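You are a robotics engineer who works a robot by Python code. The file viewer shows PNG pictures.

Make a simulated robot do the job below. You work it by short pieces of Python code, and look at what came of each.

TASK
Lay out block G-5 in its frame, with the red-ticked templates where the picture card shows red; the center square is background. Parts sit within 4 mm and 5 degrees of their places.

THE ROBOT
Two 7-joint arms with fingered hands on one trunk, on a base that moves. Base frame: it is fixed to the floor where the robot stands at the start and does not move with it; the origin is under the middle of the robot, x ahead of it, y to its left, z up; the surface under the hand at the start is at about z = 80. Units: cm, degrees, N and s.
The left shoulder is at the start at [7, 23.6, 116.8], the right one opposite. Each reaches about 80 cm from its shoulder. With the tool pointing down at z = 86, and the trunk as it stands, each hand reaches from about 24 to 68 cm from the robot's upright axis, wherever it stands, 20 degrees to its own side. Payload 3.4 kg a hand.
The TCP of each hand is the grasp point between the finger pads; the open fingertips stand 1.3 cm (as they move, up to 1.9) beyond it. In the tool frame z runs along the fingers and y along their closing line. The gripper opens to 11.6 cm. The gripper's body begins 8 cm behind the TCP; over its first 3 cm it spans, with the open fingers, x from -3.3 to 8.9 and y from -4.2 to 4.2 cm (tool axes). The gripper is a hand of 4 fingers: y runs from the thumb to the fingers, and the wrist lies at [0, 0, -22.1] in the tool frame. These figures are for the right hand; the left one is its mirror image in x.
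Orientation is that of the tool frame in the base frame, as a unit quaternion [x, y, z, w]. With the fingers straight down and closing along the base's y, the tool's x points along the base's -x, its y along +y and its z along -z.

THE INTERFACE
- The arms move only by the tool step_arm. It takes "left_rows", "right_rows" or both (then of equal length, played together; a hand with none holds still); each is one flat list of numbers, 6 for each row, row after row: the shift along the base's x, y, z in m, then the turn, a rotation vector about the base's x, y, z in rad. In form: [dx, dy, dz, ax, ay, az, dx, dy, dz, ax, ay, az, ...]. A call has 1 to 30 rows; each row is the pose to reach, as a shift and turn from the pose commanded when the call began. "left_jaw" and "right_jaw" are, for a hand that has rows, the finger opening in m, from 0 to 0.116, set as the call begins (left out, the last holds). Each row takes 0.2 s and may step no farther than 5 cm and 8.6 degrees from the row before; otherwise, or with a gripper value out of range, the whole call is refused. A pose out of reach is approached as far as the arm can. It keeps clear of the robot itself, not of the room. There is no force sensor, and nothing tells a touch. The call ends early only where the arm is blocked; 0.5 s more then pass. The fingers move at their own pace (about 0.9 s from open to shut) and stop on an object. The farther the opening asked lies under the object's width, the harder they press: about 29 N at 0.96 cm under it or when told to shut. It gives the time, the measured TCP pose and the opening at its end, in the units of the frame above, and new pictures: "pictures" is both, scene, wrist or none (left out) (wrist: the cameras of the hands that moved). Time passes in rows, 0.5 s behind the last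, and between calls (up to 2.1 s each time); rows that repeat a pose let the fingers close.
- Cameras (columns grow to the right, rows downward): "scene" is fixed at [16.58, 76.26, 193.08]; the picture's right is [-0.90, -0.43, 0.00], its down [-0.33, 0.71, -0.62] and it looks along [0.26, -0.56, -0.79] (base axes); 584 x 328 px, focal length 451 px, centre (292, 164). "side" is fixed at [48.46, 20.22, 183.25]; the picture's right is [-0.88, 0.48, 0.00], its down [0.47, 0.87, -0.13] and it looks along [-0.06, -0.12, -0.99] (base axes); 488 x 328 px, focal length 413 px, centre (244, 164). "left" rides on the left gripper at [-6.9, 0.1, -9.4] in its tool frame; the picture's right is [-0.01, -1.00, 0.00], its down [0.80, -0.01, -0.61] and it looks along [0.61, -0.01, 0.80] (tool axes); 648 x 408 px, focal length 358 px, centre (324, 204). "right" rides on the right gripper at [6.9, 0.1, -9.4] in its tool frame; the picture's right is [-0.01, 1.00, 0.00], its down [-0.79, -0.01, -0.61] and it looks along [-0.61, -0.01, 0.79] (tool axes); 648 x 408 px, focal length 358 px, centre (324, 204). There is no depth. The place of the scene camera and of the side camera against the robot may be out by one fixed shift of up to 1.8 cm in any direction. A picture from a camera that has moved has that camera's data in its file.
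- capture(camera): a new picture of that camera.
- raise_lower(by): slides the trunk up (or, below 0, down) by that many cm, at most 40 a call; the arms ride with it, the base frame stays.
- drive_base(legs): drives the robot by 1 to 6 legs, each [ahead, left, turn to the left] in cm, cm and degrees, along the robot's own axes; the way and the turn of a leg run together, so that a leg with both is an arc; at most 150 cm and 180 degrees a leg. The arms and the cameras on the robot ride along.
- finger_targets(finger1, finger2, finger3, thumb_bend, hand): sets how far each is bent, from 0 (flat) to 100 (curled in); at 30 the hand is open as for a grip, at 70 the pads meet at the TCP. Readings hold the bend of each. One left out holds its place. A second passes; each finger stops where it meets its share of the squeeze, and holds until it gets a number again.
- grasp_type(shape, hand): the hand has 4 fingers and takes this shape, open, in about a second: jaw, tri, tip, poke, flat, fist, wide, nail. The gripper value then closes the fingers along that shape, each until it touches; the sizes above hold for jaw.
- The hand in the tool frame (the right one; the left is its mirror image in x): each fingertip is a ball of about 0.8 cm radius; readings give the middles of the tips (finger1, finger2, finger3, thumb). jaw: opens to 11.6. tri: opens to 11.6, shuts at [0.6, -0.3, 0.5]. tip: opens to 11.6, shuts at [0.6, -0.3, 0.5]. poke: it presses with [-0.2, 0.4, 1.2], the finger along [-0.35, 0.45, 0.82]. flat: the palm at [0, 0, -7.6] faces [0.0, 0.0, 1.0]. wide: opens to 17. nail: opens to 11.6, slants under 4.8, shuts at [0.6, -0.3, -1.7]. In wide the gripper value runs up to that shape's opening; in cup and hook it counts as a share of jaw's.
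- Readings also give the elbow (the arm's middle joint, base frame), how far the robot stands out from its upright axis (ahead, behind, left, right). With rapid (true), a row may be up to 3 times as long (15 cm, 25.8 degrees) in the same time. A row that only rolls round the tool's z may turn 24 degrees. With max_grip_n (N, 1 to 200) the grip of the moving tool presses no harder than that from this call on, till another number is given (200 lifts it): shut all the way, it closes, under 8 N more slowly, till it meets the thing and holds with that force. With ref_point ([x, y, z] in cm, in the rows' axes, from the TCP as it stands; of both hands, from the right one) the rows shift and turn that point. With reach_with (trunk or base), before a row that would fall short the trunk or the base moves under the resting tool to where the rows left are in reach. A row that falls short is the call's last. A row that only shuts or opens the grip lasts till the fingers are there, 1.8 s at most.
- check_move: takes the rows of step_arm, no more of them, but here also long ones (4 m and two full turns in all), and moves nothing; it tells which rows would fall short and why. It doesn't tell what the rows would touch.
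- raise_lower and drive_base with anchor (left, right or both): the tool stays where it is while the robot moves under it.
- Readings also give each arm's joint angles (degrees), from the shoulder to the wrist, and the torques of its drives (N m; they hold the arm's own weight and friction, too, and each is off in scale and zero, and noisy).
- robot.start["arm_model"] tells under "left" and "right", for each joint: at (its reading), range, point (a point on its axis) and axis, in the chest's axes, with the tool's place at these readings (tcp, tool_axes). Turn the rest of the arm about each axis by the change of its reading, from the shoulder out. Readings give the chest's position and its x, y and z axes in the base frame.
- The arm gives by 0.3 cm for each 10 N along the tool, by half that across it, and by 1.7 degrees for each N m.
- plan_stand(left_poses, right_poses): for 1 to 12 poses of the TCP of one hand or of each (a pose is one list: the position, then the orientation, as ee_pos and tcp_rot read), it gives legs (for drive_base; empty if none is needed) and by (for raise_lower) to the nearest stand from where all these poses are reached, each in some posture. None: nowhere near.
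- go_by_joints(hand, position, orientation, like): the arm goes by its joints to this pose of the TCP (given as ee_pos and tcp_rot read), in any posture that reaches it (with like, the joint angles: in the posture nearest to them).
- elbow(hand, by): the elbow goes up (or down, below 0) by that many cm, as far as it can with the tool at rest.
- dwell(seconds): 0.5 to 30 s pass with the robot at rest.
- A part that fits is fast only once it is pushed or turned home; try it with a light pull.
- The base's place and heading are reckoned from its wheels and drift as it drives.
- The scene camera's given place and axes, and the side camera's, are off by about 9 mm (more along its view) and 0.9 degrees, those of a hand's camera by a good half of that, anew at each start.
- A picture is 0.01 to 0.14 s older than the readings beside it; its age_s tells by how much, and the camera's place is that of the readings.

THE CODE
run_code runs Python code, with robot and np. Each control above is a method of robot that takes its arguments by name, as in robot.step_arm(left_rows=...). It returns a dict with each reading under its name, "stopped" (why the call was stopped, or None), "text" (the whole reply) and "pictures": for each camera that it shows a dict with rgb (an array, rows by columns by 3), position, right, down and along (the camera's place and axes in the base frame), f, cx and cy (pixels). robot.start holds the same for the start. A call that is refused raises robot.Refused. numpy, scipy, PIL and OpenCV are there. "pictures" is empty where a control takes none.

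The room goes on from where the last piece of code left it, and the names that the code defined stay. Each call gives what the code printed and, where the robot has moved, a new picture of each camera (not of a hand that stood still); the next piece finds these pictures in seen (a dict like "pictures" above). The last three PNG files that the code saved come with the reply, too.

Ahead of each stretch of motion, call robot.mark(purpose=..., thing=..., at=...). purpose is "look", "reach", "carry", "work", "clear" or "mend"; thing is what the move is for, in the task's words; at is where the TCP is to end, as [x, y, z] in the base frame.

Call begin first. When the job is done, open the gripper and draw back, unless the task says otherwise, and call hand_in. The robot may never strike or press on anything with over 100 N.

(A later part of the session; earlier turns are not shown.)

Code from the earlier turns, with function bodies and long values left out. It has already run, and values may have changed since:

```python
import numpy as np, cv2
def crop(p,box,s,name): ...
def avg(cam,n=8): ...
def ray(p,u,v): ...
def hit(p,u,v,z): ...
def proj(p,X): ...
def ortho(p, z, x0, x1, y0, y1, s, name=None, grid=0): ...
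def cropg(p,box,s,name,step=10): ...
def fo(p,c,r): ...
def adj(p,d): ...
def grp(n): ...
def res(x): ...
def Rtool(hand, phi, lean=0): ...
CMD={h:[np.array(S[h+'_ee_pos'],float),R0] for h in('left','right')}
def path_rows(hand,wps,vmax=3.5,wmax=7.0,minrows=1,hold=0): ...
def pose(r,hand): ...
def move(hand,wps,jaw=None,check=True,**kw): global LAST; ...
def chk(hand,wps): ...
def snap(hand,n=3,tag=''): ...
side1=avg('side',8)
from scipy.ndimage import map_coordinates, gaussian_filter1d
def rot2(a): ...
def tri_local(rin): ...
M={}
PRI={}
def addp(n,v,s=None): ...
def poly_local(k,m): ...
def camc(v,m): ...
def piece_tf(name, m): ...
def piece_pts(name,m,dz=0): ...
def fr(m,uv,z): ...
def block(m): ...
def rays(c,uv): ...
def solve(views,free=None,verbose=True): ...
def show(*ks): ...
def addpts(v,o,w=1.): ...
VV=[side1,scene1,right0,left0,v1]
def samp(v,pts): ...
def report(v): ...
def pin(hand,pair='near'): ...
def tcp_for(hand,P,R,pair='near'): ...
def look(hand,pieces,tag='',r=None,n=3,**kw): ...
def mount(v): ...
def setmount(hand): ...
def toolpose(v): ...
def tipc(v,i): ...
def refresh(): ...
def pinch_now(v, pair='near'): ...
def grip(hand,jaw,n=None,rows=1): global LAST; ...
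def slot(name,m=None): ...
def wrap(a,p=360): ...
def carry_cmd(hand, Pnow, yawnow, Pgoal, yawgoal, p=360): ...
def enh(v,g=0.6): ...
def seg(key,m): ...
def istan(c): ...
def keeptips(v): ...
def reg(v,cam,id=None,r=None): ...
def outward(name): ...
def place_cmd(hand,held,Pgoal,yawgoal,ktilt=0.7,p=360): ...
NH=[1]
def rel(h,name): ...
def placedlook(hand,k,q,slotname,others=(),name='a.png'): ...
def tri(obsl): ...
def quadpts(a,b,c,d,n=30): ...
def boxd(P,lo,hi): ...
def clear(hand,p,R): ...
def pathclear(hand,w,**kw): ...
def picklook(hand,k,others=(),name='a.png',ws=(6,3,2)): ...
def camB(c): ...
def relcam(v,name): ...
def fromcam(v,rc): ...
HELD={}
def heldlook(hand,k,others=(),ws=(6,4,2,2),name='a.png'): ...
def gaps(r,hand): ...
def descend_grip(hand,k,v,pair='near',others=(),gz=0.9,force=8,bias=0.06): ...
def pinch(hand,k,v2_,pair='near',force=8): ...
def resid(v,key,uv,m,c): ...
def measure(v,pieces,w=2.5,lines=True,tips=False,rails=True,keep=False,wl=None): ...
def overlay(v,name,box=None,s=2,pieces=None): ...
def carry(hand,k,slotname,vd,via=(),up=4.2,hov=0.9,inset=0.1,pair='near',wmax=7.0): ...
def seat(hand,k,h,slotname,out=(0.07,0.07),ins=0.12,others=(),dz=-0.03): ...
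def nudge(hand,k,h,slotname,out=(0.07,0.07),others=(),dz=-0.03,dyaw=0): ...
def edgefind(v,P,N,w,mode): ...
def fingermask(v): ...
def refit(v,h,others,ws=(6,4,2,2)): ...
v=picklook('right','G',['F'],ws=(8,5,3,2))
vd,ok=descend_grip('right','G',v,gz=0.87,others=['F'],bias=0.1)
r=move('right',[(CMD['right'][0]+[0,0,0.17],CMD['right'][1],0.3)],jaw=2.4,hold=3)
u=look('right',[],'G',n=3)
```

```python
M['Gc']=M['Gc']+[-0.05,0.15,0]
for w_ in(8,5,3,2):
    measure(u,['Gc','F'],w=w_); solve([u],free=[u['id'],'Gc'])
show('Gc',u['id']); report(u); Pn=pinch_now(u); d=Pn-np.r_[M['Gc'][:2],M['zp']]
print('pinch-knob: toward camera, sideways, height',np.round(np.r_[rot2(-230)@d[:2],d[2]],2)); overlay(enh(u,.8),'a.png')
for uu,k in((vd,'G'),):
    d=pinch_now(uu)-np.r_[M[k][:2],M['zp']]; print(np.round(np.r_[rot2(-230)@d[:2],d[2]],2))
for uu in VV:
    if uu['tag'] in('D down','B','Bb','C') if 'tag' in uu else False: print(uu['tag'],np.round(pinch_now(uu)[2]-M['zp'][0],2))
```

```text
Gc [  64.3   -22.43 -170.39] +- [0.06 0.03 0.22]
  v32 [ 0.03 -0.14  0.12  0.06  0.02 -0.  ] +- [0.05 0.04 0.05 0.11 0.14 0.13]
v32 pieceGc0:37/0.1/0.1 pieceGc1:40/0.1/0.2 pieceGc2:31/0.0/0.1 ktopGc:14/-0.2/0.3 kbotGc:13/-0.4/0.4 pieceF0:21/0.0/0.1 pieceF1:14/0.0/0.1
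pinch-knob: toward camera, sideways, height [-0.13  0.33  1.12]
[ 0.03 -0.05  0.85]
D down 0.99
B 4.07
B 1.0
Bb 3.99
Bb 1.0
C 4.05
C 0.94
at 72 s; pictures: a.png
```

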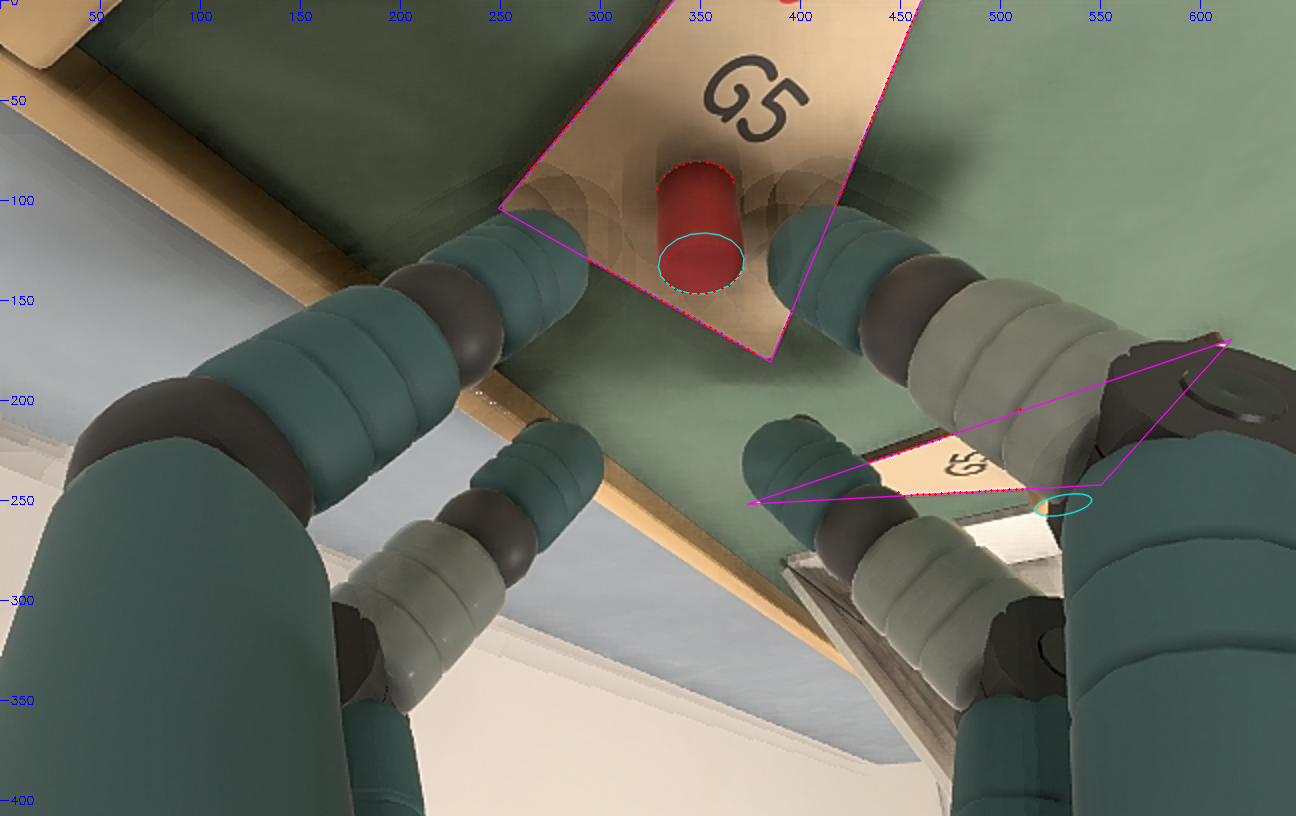

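```python
t=CMD['right'][0]+np.r_[rot2(230)@[0.21,-0.33],-0.05]
r=move('right',[(t,CMD['right'][1],0.5)])
vd=look('right',[],'Gc',n=2); VV.append(vd); refresh()
for w_ in(8,5,3,2):
    measure(vd,['Gc','F'],w=w_); solve([vd],free=[vd['id']])
d=pinch_now(vd)-np.r_[M['Gc'][:2],M['zp']]; e=np.r_[rot2(-230)@d[:2],d[2]]; print(np.round(e,2))
if abs(e[0]-0.08)<0.2 and abs(e[1])<0.25 and 0.98<e[2]<1.2: print(pinch('right','Gc',vd))
else: overlay(enh(vd,.8),'a.png')
```

```text
rows 1 t 72.2 stopped None pos [ 65.24 -21.38  83.16] err [-0.27 -0.07 -0.08] roterr [-0.19  0.09 -0.16] open 2.32
  joints [68.3, 29.0, -71.5, 50.1, -98.6, 66.6, 56.5] elbow [30.73, -34.43, 108.48] chest [0.29, 0.03, 117.03]
[0.16 0.07 1.03]
t 73.7 None open 0.52 [68.0, 71.0, 71.0, 67.0] [[1.97, 1.21, 0.43], [-1.89, 0.63, 0.42], [-1.87, -0.6, 0.35], [2.0, -1.11, 0.41]] [65.28, -21.31, 83.02]
gaps near, far (np.float64(0.72), np.float64(-0.37))
True
at 74 s; pictures: scene, right, side, a.png
```

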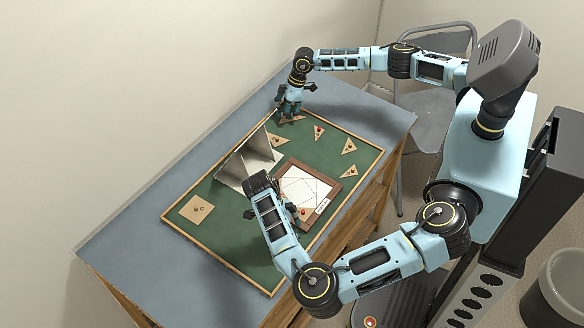

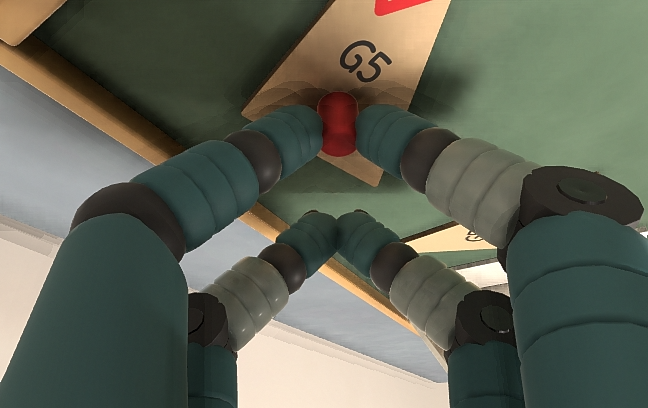

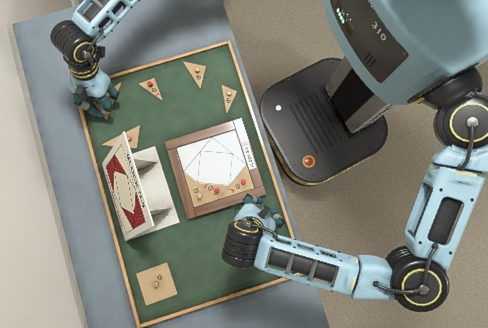

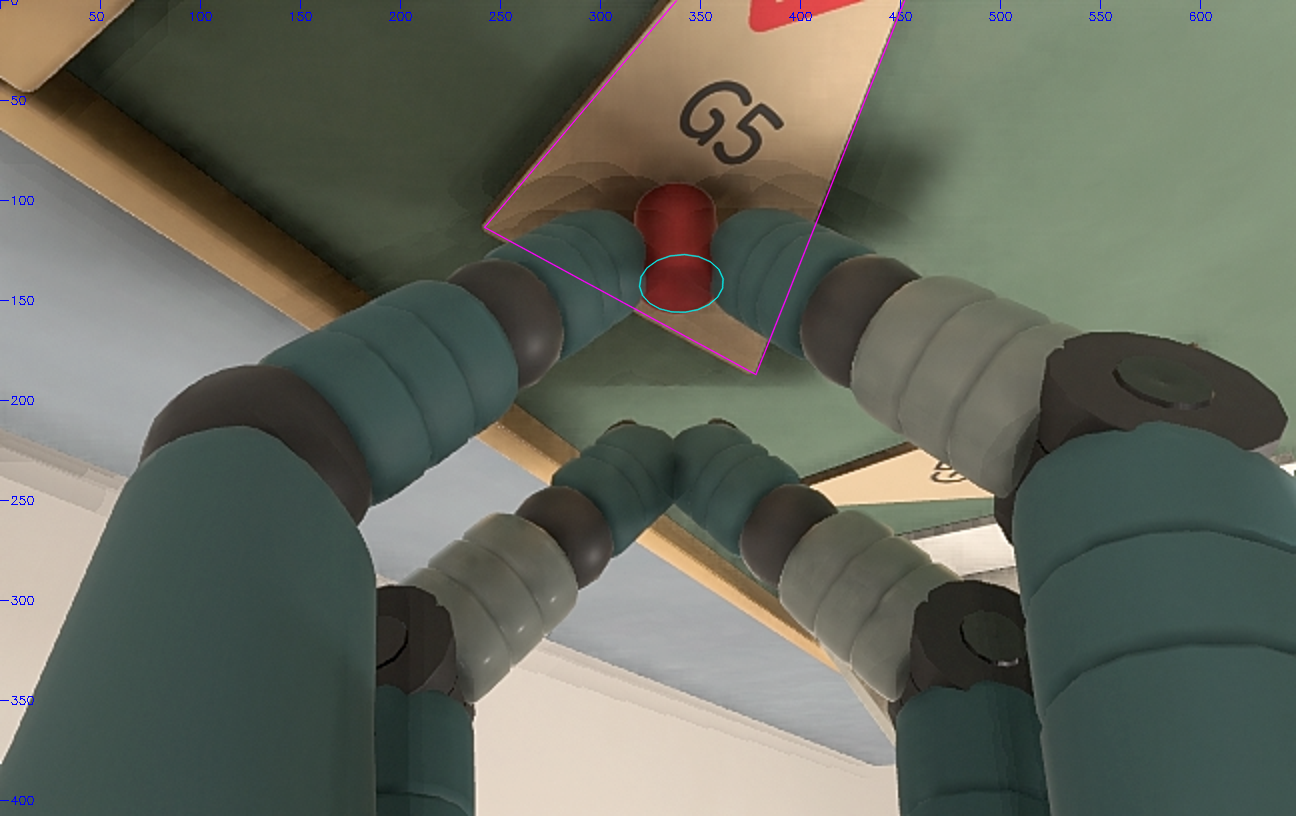

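```python
robot.mark(purpose="carry",thing="large red-ticked G5 template to the far-right corner of the frame",at=[float(a) for a in tcp_for('right',slot('TR')[0]+[0,0,1],Rtool('right',210,20))])
r=carry('right','Gc','TR',vd,via=[(0.55,[-4.5,-1,0])],up=4.2)
if r: v,h=heldlook('right','G',['B@','C@','D@']); rel(h,'TR')
```

```text
card clearance 3.0 every row is in reach
rows 5 t 75.2 stopped None pos [ 65.24 -21.42  86.89] err [-0.27 -0.11 -0.05] roterr [-0.26  0.19 -0.05] open 0.58
  joints [71.3, 31.2, -71.0, 54.6, -98.3, 70.6, 59.3] elbow [30.84, -35.93, 109.9] chest [0.31, 0.05, 117.03]
gaps (np.float64(0.72), np.float64(-0.4))
rows 11 t 78.6 stopped None pos [52.71 -0.01 85.26] err [-0.27  0.08 -0.07] roterr [ 0.04 -0.14  0.19] open 0.58
  joints [67.7, 21.2, -81.4, 90.2, -123.3, 74.2, 129.1] elbow [31.7, -31.04, 107.11] chest [0.38, 0.07, 116.82]
gaps (np.float64(0.72), np.float64(-0.4))
  v35 [-0.14 -0.04  0.02 -0.12 -0.08 -0.02] +- [0.05 0.04 0.06 0.11 0.13 0.12]
  G#10 [ 51.67  -0.72 171.06  83.2    0.2   -0.93] +- [0.04 0.05 0.25 0.05 0.58 0.47]
v35 pieceG#100:33/0.0/0.1 pieceG#101:30/0.0/0.1 pieceG#102:20/0.1/0.1 ktopG#10:11/-0.7/0.7 kbotG#10:14/-0.2/0.2 pieceB@0:8/0.2/0.6 pieceB@1:10/0.7/1.1 pieceB@2:4/-1.2/1.2 pieceC@0:12/-0.6/0.9 pieceC@1:15/-0.4/0.4 railrout3:7/0.0/0.6
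G#10 vs TR : legs outward (short leg, long leg) [ 0.115 -0.137] dyaw 1.62 dz 1.145 tilt [ 0.2  -0.93]
at 79 s; pictures: scene, right, side, a.png
```

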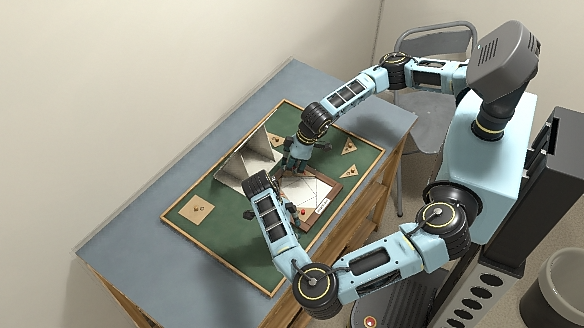

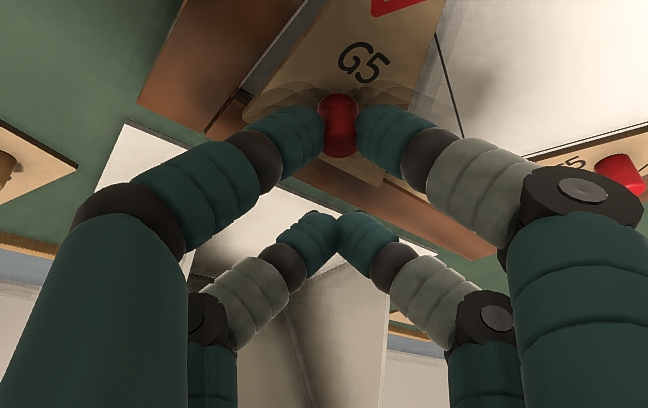

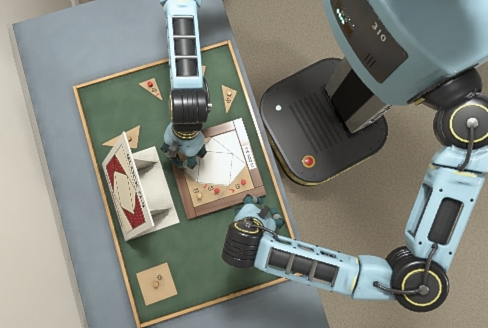

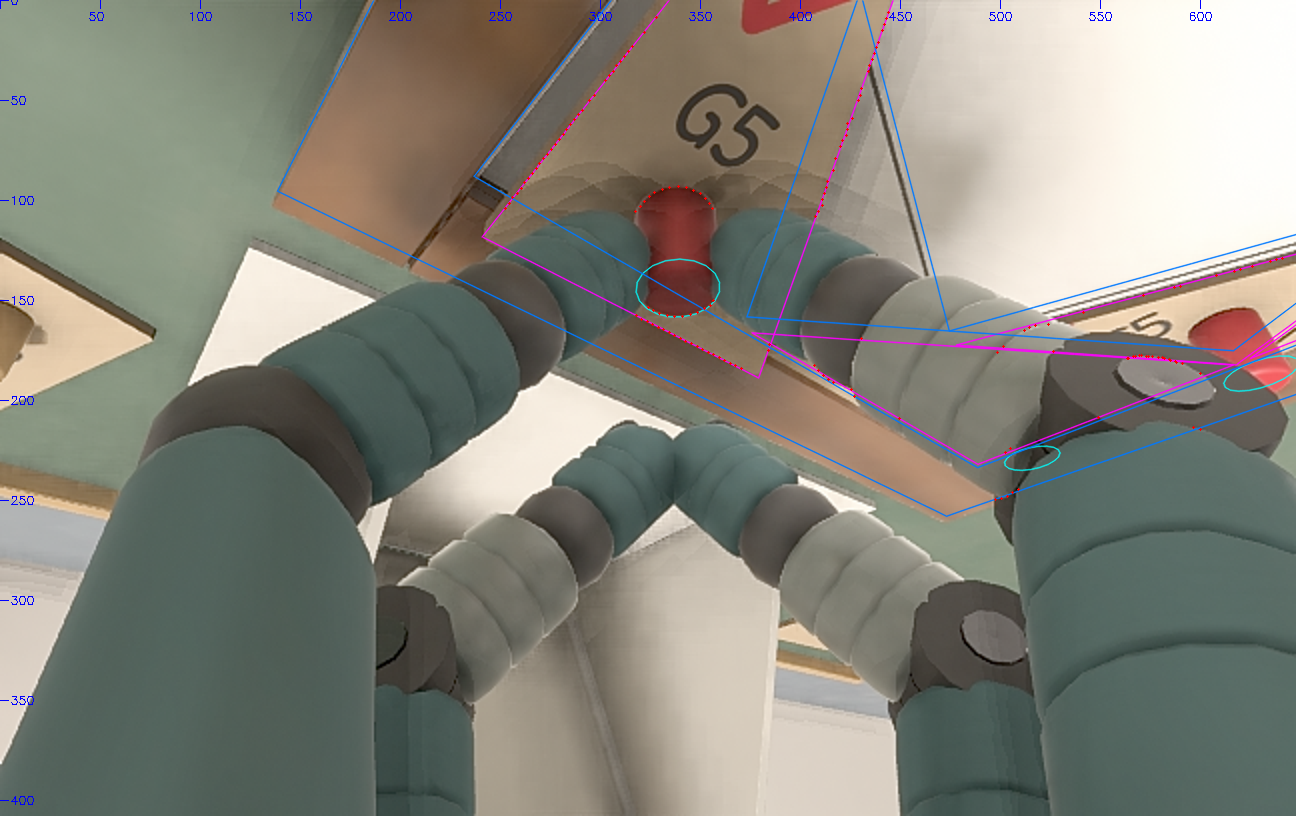

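```python
FP={'right':[[(322,125),(300,104),(262,118),(236,131),(205,140),(132,180),(100,186),(72,215),(0,370),(0,408),(238,408),(240,355),(290,300),(308,277),(337,250),(337,225),(315,209),(276,240),(268,243),(245,257),(205,290),(188,292),(186,252),(262,192),(283,178),(322,152)],
 [(357,125),(380,104),(415,112),(440,128),(460,138),(500,145),(535,168),(570,165),(643,200),(645,225),(648,230),(648,408),(447,408),(445,352),(388,295),(370,278),(338,250),(338,225),(357,209),(398,240),(420,255),(445,260),(480,290),(511,293),(505,265),(497,250),(426,198),(402,180),(357,155)]],
 'left':[[(284,125),(262,112),(232,120),(208,135),(185,143),(130,168),(100,168),(42,195),(38,225),(0,320),(0,408),(208,408),(212,330),(260,283),(278,268),(306,240),(306,218),(288,207),(250,232),(232,246),(205,260),(180,278),(157,278),(161,238),(222,195),(245,178),(283,155)],
 [(318,125),(340,114),(385,136),(402,145),(440,160),(478,180),(520,205),(540,280),(578,408),(392,408),(395,330),(352,283),(335,270),(308,240),(308,218),(328,207),(365,235),(385,247),(415,275),(421,280),(428,240),(370,195),(350,178),(318,155)]]}
def fingermask(v):
    if 'fm3' in v: return v['fm3']
    im=cv2.GaussianBlur(np.float32(v['rgb']),(0,0),1.0); r_,g_,b_=im[...,0],im[...,1],im[...,2]
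    m=cv2.morphologyEx(((b_>1.22*r_)&(g_>1.22*r_)).astype(np.uint8),cv2.MORPH_OPEN,np.ones((3,3)))
    if 'tips' in v and v['tips'][1][1]<4:
        f=v['tips']; k=np.zeros_like(m); sc=33 if v['cam']=='left' else 36
        near=[f[0][1]-1.25,-f[3][1]-1.1]; far=[f[1][1]-0.65,-f[2][1]-0.65]
        if v['cam']=='right': near=near[::-1]; far=far[::-1]
        for j,pl in enumerate(FP[v['cam']]):
            pl=np.array(pl,float); sg=-1 if j==0 else 1
            isfar=(pl[:,1]>205)&(np.abs(pl[:,0]-(307 if v['cam']=='left' else 338))<135)
            pl[:,0]+=sg*np.where(isfar,max(far[j],0)*sc*0.78,max(near[j],0)*sc*0.92)
            cv2.fillPoly(k,[np.round(pl).astype(np.int32)],1)
        m=m|cv2.dilate(k,np.ones((5,5)))
    v['fm3']=cv2.dilate(m,np.ones((5,5)))>0
    return v['fm3']
oth=['B@','C@','F']
measure(v,[h],w=2,lines=False,rails=False); v['meas']={}
addpts(v,{'fFR':(137,103),'fFL':(474,261)},2.); v['meas'][('line',2,3)]=(np.array([[435,35],[463,136.]]),2.)
solve([v],free=[v['id']]); M[h]=fromcam(v,HELD['right']); PRI[h]=(M[h].copy(),np.array([.5,.5,5,.15,1.,1.]))
for w_ in(4,3,2,2):
    measure(v,[h,*oth],w=w_); solve([v],free=[v['id'],h])
HELD['right']=relcam(v,h); show(v['id'],h); report(v); rel(h,'TR'); overlay(enh(v),'a.png')
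```

```text
v35 [-0.06 -0.21  0.1   0.1   0.03  0.1 ] +- [0.04 0.03 0.03 0.12 0.11 0.03]
  G#10 [ 51.57  -0.66 171.14  82.99   0.03  -0.82] +- [0.03 0.03 0.27 0.04 0.66 0.49]
v35 pieceG#100:35/0.0/0.1 pieceG#101:30/0.0/0.2 pieceG#102:18/-0.0/0.1 ktopG#10:7/-0.8/0.8 kbotG#10:14/-0.3/0.3 pieceB@0:7/-0.1/0.1 pieceC@1:36/-0.1/0.1 kbotC@:14/-0.1/0.8 pieceF0:22/-0.0/0.1 pieceF2:23/-0.1/0.1 kbotF:7/0.0/0.1 railrout0:36/-0.4/0.4
G#10 vs TR : legs outward (short leg, long leg) [-0.003 -0.177] dyaw 1.71 dz 0.940 tilt [ 0.03 -0.82]
at 79 s; pictures: a.png
```

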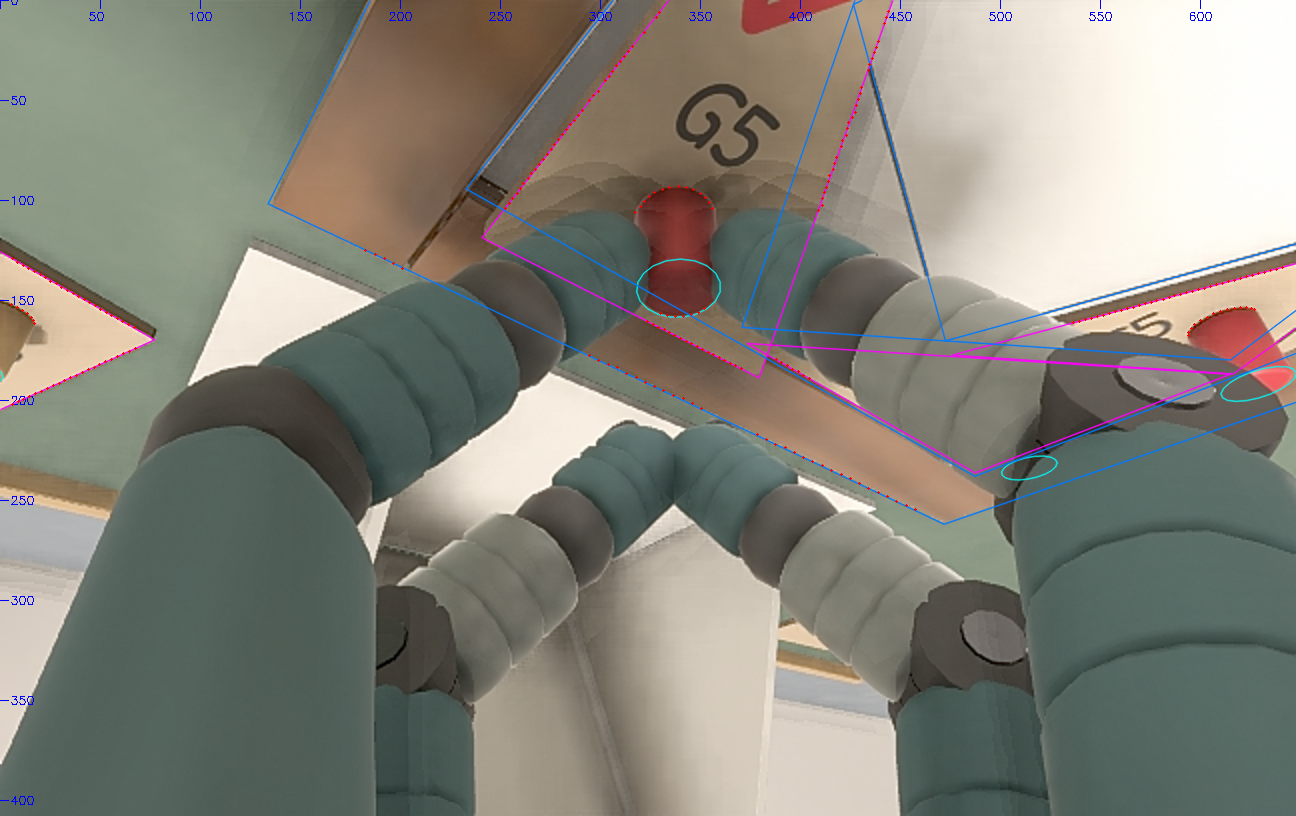

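```python
import inspect
def edgefind(v,P,N,w,mode):
    s=np.arange(-w-3,w+3.01,0.25); H_,W_=v['rgb'].shape[:2]
    pts=P[:,None]+s[None,:,None]*N[:,None]; C=samp(v,pts); out=[]
    fm=fingermask(v) if v['cam'] in('left','right') else np.zeros((H_,W_),bool)
    kb=0.76 if v['cam']=='right' else 0.85
    for j in range(len(P)):
        q=P[j]
        if not(4<q[0]<W_-4 and 4<q[1]<H_-4): continue
        if mode!='tip' and fm[int(q[1]),int(q[0])]: continue
        c=C[j]; Y=c.mean(1); ok=np.abs(s)<=w; g=gaussian_filter1d(c,2,axis=0,order=1)*4
        if mode=='line': sc=gaussian_filter1d(Y,3,order=2)*16; th=3
        elif mode=='dark': sc=-g[:,0]; th=4
        elif mode=='white': sc=-g[:,2]; th=10
        elif mode in('any','piece'): sc=np.linalg.norm(g,axis=1); th=7
        elif mode=='tip': sc=g[:,0]; th=8
        sc2=np.where(ok,sc,-1); i=int(np.argmax(sc2))
        if mode in('dark','piece'):
            lo=max(th,0.3*sc2[i],(0.06 if mode=='dark' else 0.10)*c[4:10,0].mean())
            pk=[k for k in range(1,len(s)-1) if ok[k] and sc[k]>=sc[k-1] and sc[k]>sc[k+1] and sc[k]>lo]
            if not pk: continue
            i=pk[0]
        if sc[i]<th or not ok[i-1] or not ok[i+1]: continue
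        d=sc[i-1]-2*sc[i]+sc[i+1]; o=s[i]+(0.125*(sc[i-1]-sc[i+1])/d if d<0 else 0)
        ci=c[max(i-10,0)]; co=c[min(i+10,len(s)-1)]
        if mode in('piece','dark') and not(istan(ci) and istan(c[max(i-6,0)])): continue
        if mode=='line' and (min(ci.min(),co.min())<50 or ci[2]<kb*ci[0] or co[2]<kb*co[0]): continue
        if mode=='white' and (ci.min()<100 or ci[2]<kb*ci[0]): continue
        if mode=='tip' and not(ci[1]>1.15*ci[0]): continue
        out.append(q+o*N[j])
    return np.array(out).reshape(-1,2)
print(np.round(samp(v,np.array([[470.,80],[560,120],[380,40],[275,45],[560,158]]))))
for w_ in(3,2):
    measure(v,[h,*oth],w=w_); solve([v],free=[v['id'],h])
report(v); rel(h,'TR')
RV=[u for u in VV if u['cam']=='right']
solve(RV+[side1],free=['right','F','G','Gb','Gc','H',h]+[u['id'] for u in RV])
show('right','F','G','H',*[u['id'] for u in RV]); HELD['right']=relcam(v,h); report(v); rel(h,'TR'); overlay(enh(v),'a.png'); overlay(enh(v),'b.png',(120,0,330,140),6)
for uu,k in((RV[2],'G'),(vd,'Gc')):
    d=pinch_now(uu)-np.r_[M[k][:2],M['zp']]; print(uu['id'],np.round(np.r_[rot2(-230)@d[:2],d[2]],2))
```

```text
[[148. 135. 118.]
 [253. 244. 228.]
 [ 95.  76.  54.]
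 [ 52.  47.  39.]
 [233. 191. 145.]]
v35 pieceG#100:35/0.0/0.1 pieceG#101:30/0.0/0.2 pieceG#102:18/0.0/0.1 ktopG#10:7/-0.8/0.8 kbotG#10:14/-0.3/0.3 pieceB@0:6/-0.2/0.2 pieceC@1:36/-0.2/0.2 kbotC@:14/-0.2/0.6 pieceF0:22/-0.0/0.1 pieceF2:23/-0.1/0.1 kbotF:7/-0.1/0.1 line23:31/0.0/0.1 railrout0:36/-0.4/0.4
G#10 vs TR : legs outward (short leg, long leg) [-0.013 -0.18 ] dyaw 1.69 dz 0.942 tilt [ 0.04 -0.84]
  right [-0.28 -0.09  1.09  0.02 -0.01  0.12] +- [0.03 0.03 0.03 0.09 0.1  0.08]
  F [ 62.72 -11.08 -33.71] +- [0.02 0.02 0.19]
  G [  64.75  -22.65 -170.56] +- [0.03 0.03 0.16]
  H [ 51.78 -21.24  83.04] +- [0.03 0.03 0.39]
  v0r [-0.03  0.03 -0.06 -0.01 -0.01 -0.03] +- [0.05 0.06 0.04 0.1  0.1  0.09]
  v28 [ 0.    0.   -0.01  0.03  0.    0.02] +- [0.04 0.04 0.04 0.11 0.11 0.11]
  v29 [-0.04  0.02  0.08  0.   -0.04 -0.03] +- [0.04 0.04 0.04 0.11 0.12 0.11]
  v31 [ 0.05 -0.01  0.06 -0.02  0.05  0.01] +- [0.05 0.05 0.05 0.12 0.14 0.13]
  v32 [ 0.04 -0.02 -0.    0.01  0.04  0.  ] +- [0.04 0.04 0.04 0.11 0.12 0.12]
  v33 [-0.02  0.01  0.03  0.   -0.03 -0.01] +- [0.04 0.04 0.04 0.11 0.12 0.12]
  v35 [-0.04 -0.07 -0.01  0.01 -0.03  0.03] +- [0.04 0.04 0.04 0.12 0.11 0.09]
v35 pieceG#100:35/0.0/0.1 pieceG#101:30/0.0/0.2 pieceG#102:18/0.0/0.1 ktopG#10:7/-0.8/0.8 kbotG#10:14/-0.2/0.2 pieceB@0:6/-0.1/0.1 pieceC@1:36/-0.1/0.1 kbotC@:14/-0.2/0.6 pieceF0:22/-0.0/0.0 pieceF2:23/-0.0/0.1 kbotF:7/-0.1/0.1 line23:31/0.0/0.1 railrout0:36/-0.2/0.2
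G#10 vs TR : legs outward (short leg, long leg) [-0.019 -0.169] dyaw 1.69 dz 0.940 tilt [ 0.09 -0.93]
v29 [ 0.03 -0.04  1.01]
v33 [0.16 0.07 1.2 ]
at 79 s; pictures: a.png, b.png
```

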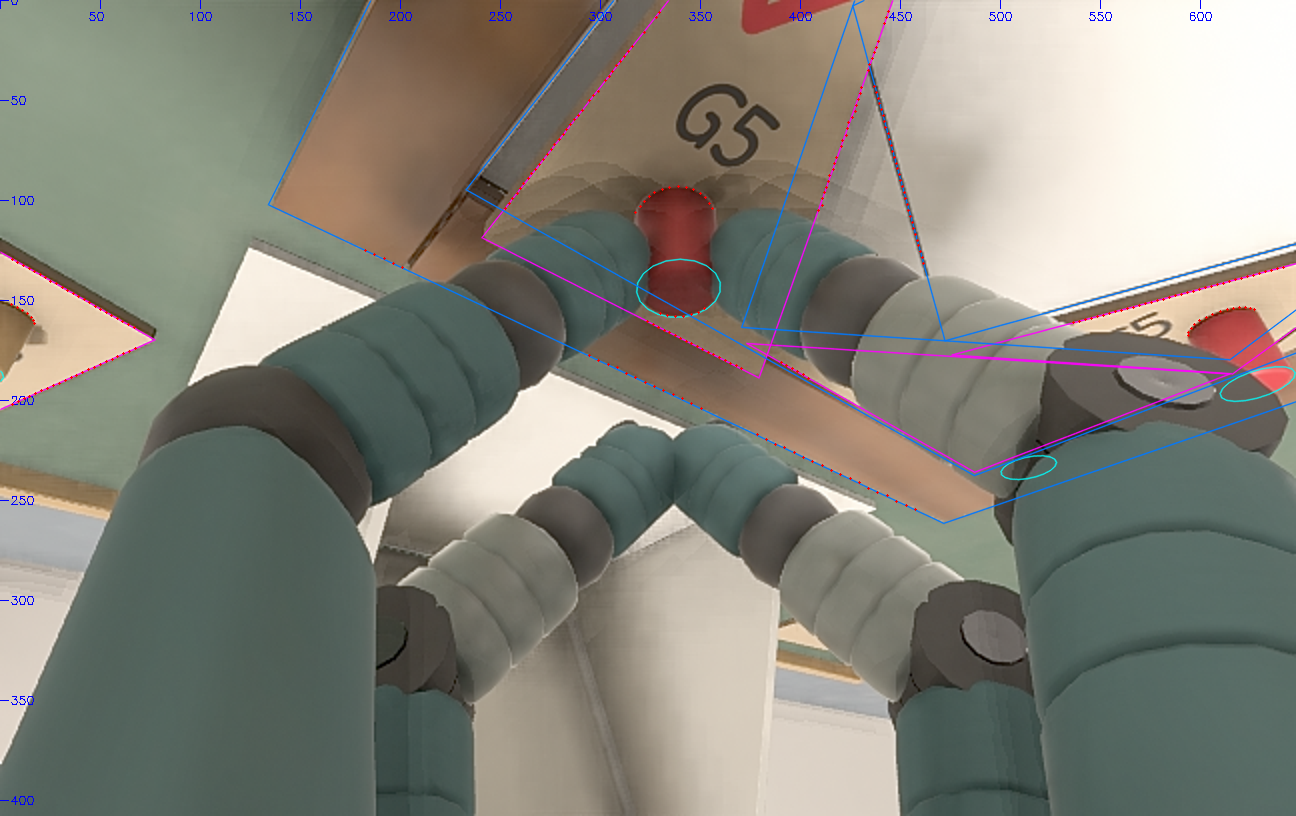

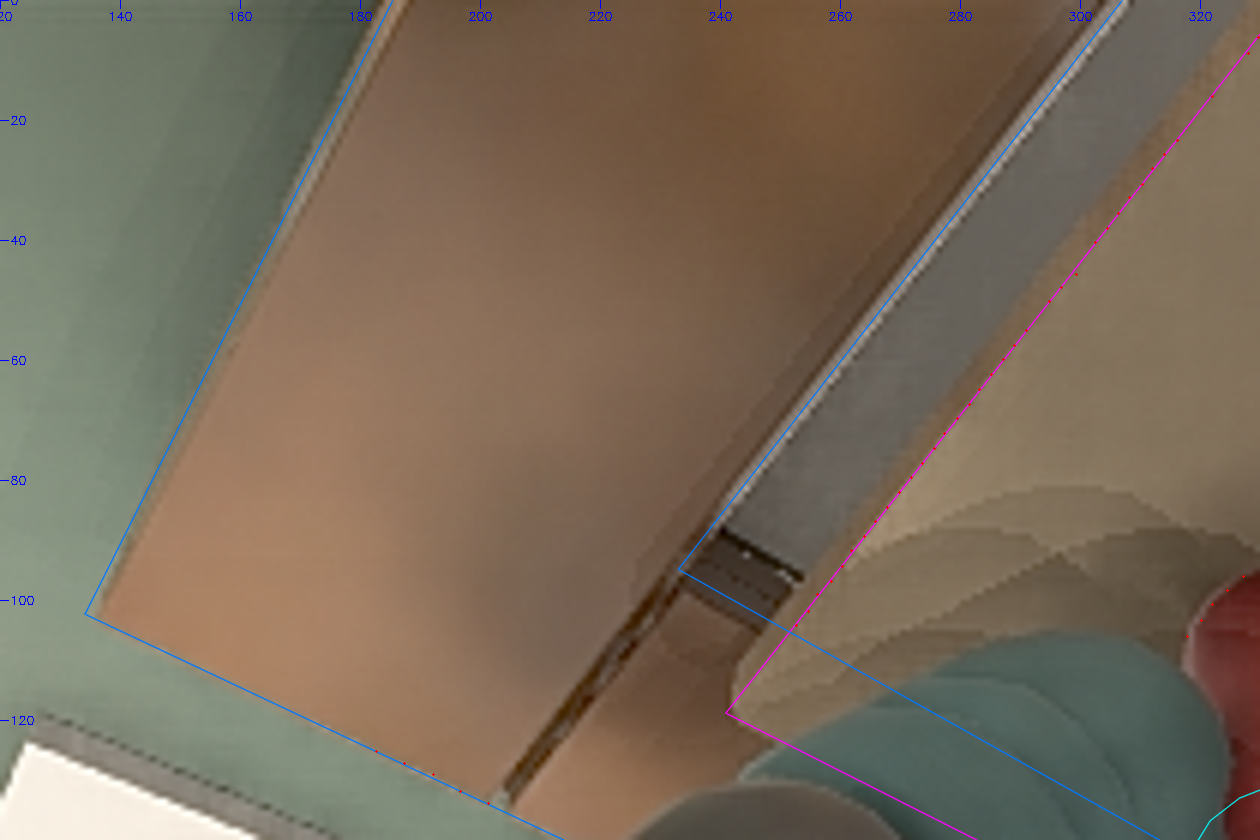

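```python
def heldlook(hand,k,others=(),ws=(6,4,2,2),name='a.png'):
    NH[0]+=1; h='%s#%d'%(k,NH[0]); v=look(hand,[],h,n=4); VV.append(v); refresh()
    addp(h,fromcam(v,HELD[hand]),[3,3,10,3,1.,1.])
    for w_ in (8,5,3):
        measure(v,[h,*others],w=w_); v['meas']={a:b for a,b in v['meas'].items() if a[1]!=h}
        solve([v],free=[v['id']]); M[h]=fromcam(v,HELD[hand]); PRI[h]=(M[h].copy(),np.array([.5,.5,5,.15,1.,1.]))
    for w_ in ws:
        measure(v,[h,*others],w=w_,wl=2); solve([v],free=[v['id'],h])
    HELD[hand]=relcam(v,h)
    show(v['id'],h); report(v); overlay(enh(v),name); return v,h
v,h=seat('right','G',h,'TR',out=(0.07,0.07),ins=0.15,others=oth)
overlay(enh(v),'b.png',(200,0,480,210),5)
```

```text
rows 5 t 79.8 stopped None pos [52.89 -0.26 84.37] err [-0.17  0.12  0.03] roterr [-0.27 -0.09  0.16] open 0.59
  joints [67.0, 20.9, -81.7, 89.0, -123.7, 74.1, 130.1] elbow [31.78, -30.72, 106.68] chest [0.36, 0.11, 116.82]
  v36 [-0.03 -0.06  0.02 -0.02 -0.03  0.1 ] +- [0.02 0.02 0.01 0.1  0.06 0.02]
  G#11 [ 51.58  -0.93 169.37  82.16   0.25  -0.93] +- [0.02 0.02 0.26 0.03 0.67 0.49]
v36 pieceG#110:41/-0.0/0.1 pieceG#111:34/-0.0/0.2 pieceG#112:18/0.0/0.1 ktopG#11:7/-0.5/0.5 kbotG#11:14/-0.4/0.4 pieceB@0:19/-0.1/0.1 pieceC@1:18/-0.1/0.2 kbotC@:9/0.1/0.2 pieceF0:25/-0.0/0.1 pieceF2:25/-0.1/0.1 kbotF:9/0.0/0.2 line20:10/-0.0/0.1 line23:35/-0.0/0.1 railrout0:19/-0.2/0.2
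G#11 vs TR : legs outward (short leg, long leg) [0.063 0.081] dyaw -0.07 dz 0.103 tilt [ 0.25 -0.93]
at 80 s; pictures: scene, right, side, a.png, b.png
```

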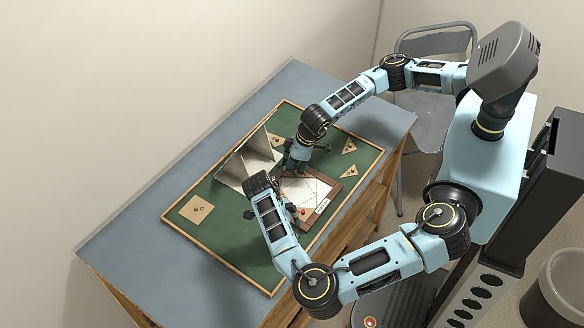

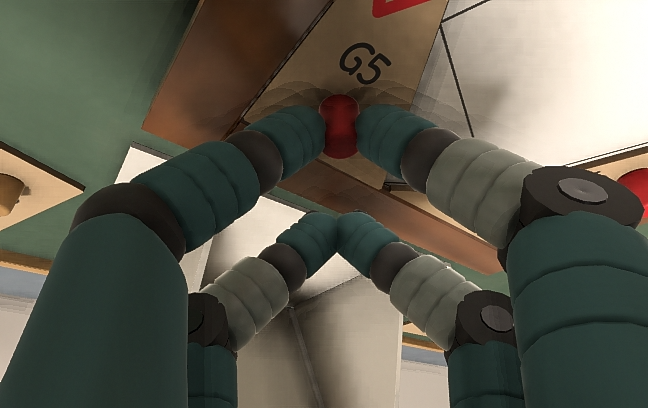

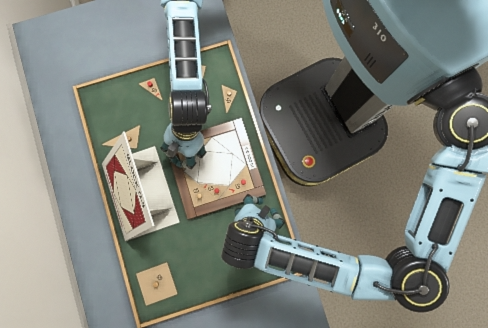

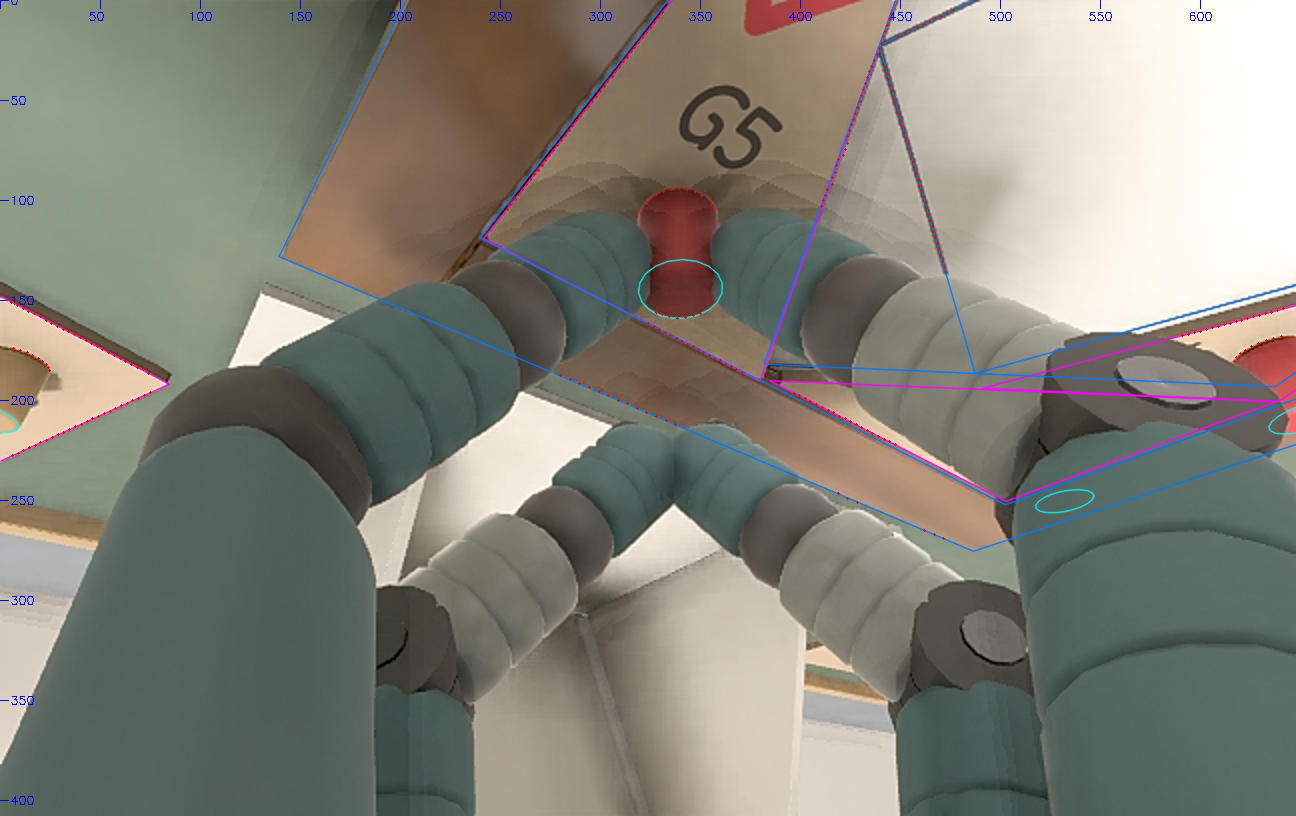

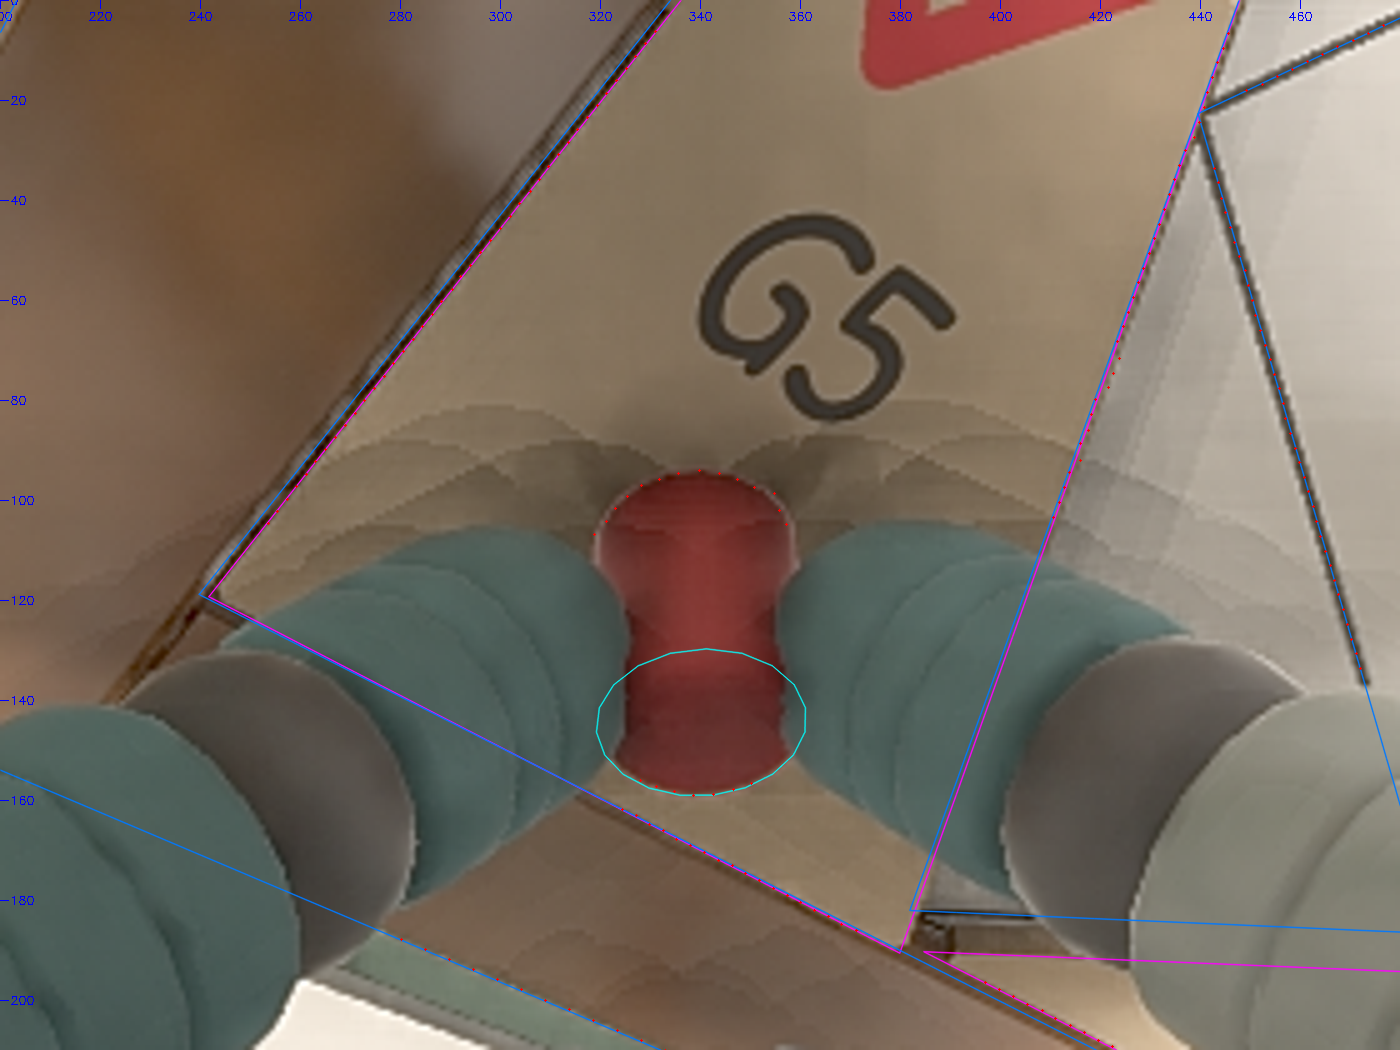

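```python
v,h=nudge('right','G',h,'TR',out=(0.08,0.085),others=oth,dz=-0.04)
def release(hand,k,h,slotname,thing,others,jaw=2.2):
    robot.mark(purpose="clear",thing=thing,at=[float(a) for a in CMD[hand][0]+[0,0,3]])
    r=grip(hand,jaw,rows=3); v=placedlook(hand,k,M[h],slotname,others,name='b.png'); print(gaps(r,hand)); return v
if abs(M[h][3]-slot('TR')[0][2])<0.12:
    v=release('right','G',h,'TR',"large red-ticked G5 template in the far-right corner",oth)
for phi,ln in((250,25),(245,25),(255,28),(260,25),(240,28)):
    R_=Rtool('right',phi,ln); t_=tcp_for('right',[*M['F'][:2],M['zp'][0]+1.15],R_)
    print(phi,ln,round(clear('right',t_,R_),1),round(clear('right',t_+[0,0,3],R_),1),round(clear('right',t_+[0,0,4.2],R_),1))
```

```text
rows 1 t 80.3 stopped None pos [52.84 -0.35 84.34] err [-0.24  0.04  0.14] roterr [-0.24 -0.2   0.08] open 0.59
  joints [66.9, 21.0, -81.7, 89.0, -123.9, 74.0, 130.1] elbow [31.7, -30.85, 106.79] chest [0.31, 0.11, 116.89]
  v37 [-0.03 -0.05  0.03 -0.06  0.03  0.08] +- [0.02 0.02 0.01 0.1  0.06 0.02]
  G#12 [ 51.58  -0.91 169.42  82.05  -0.11  -0.46] +- [0.03 0.02 0.25 0.03 0.65 0.48]
v37 pieceG#120:42/0.0/0.1 pieceG#121:35/-0.0/0.1 pieceG#122:19/0.0/0.1 ktopG#12:7/-0.4/0.4 kbotG#12:14/-0.6/0.6 pieceB@0:22/-0.2/0.2 pieceC@1:17/-0.1/0.1 kbotC@:9/0.1/0.2 pieceF0:25/-0.0/0.1 pieceF2:25/-0.1/0.1 kbotF:9/-0.1/0.2 line20:12/-0.0/0.1 line23:36/0.0/0.1 railrout0:15/-0.2/0.2
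G#12 vs TR : legs outward (short leg, long leg) [0.061 0.062] dyaw -0.01 dz -0.002 tilt [-0.11 -0.46]
t 81.6 None open 2.14 [62.0, 63.0, 63.0, 63.0] [[1.95, 1.96, 0.51], [-1.86, 1.95, 0.44], [-1.89, -1.89, 0.5], [1.94, -1.88, 0.58]] [52.87, -0.33, 84.18]
G@ vs TR : legs outward (short leg, long leg) [0.066 0.062] dyaw 0.27 
v38 pieceG@0:40/-0.1/0.2 pieceG@1:38/-0.2/0.2 pieceG@2:27/-0.1/0.2 ktopG@:14/-1.0/1.0 kbotG@:14/-0.0/0.3 pieceB@0:36/-0.1/0.1 pieceB@1:9/0.1/0.2 pieceC@1:10/-0.1/0.1 pieceF0:12/-0.0/0.1 pieceF2:22/-0.1/0.1 kbotF:10/-0.3/0.5 line20:16/-0.1/0.1 line23:30/0.0/0.1 railrout0:22/-0.0/0.0 railrout3:4/0.2/0.2
(np.float64(2.24), np.float64(2.24))
250 25 1.3 0.5 0.1
245 25 1.6 0.6 0.3
255 28 1.2 0.5 0.1
260 25 0.6 0.4 0.0
240 28 1.8 0.9 0.6
at 82 s; pictures: scene, right, side, a.png, b.png
```

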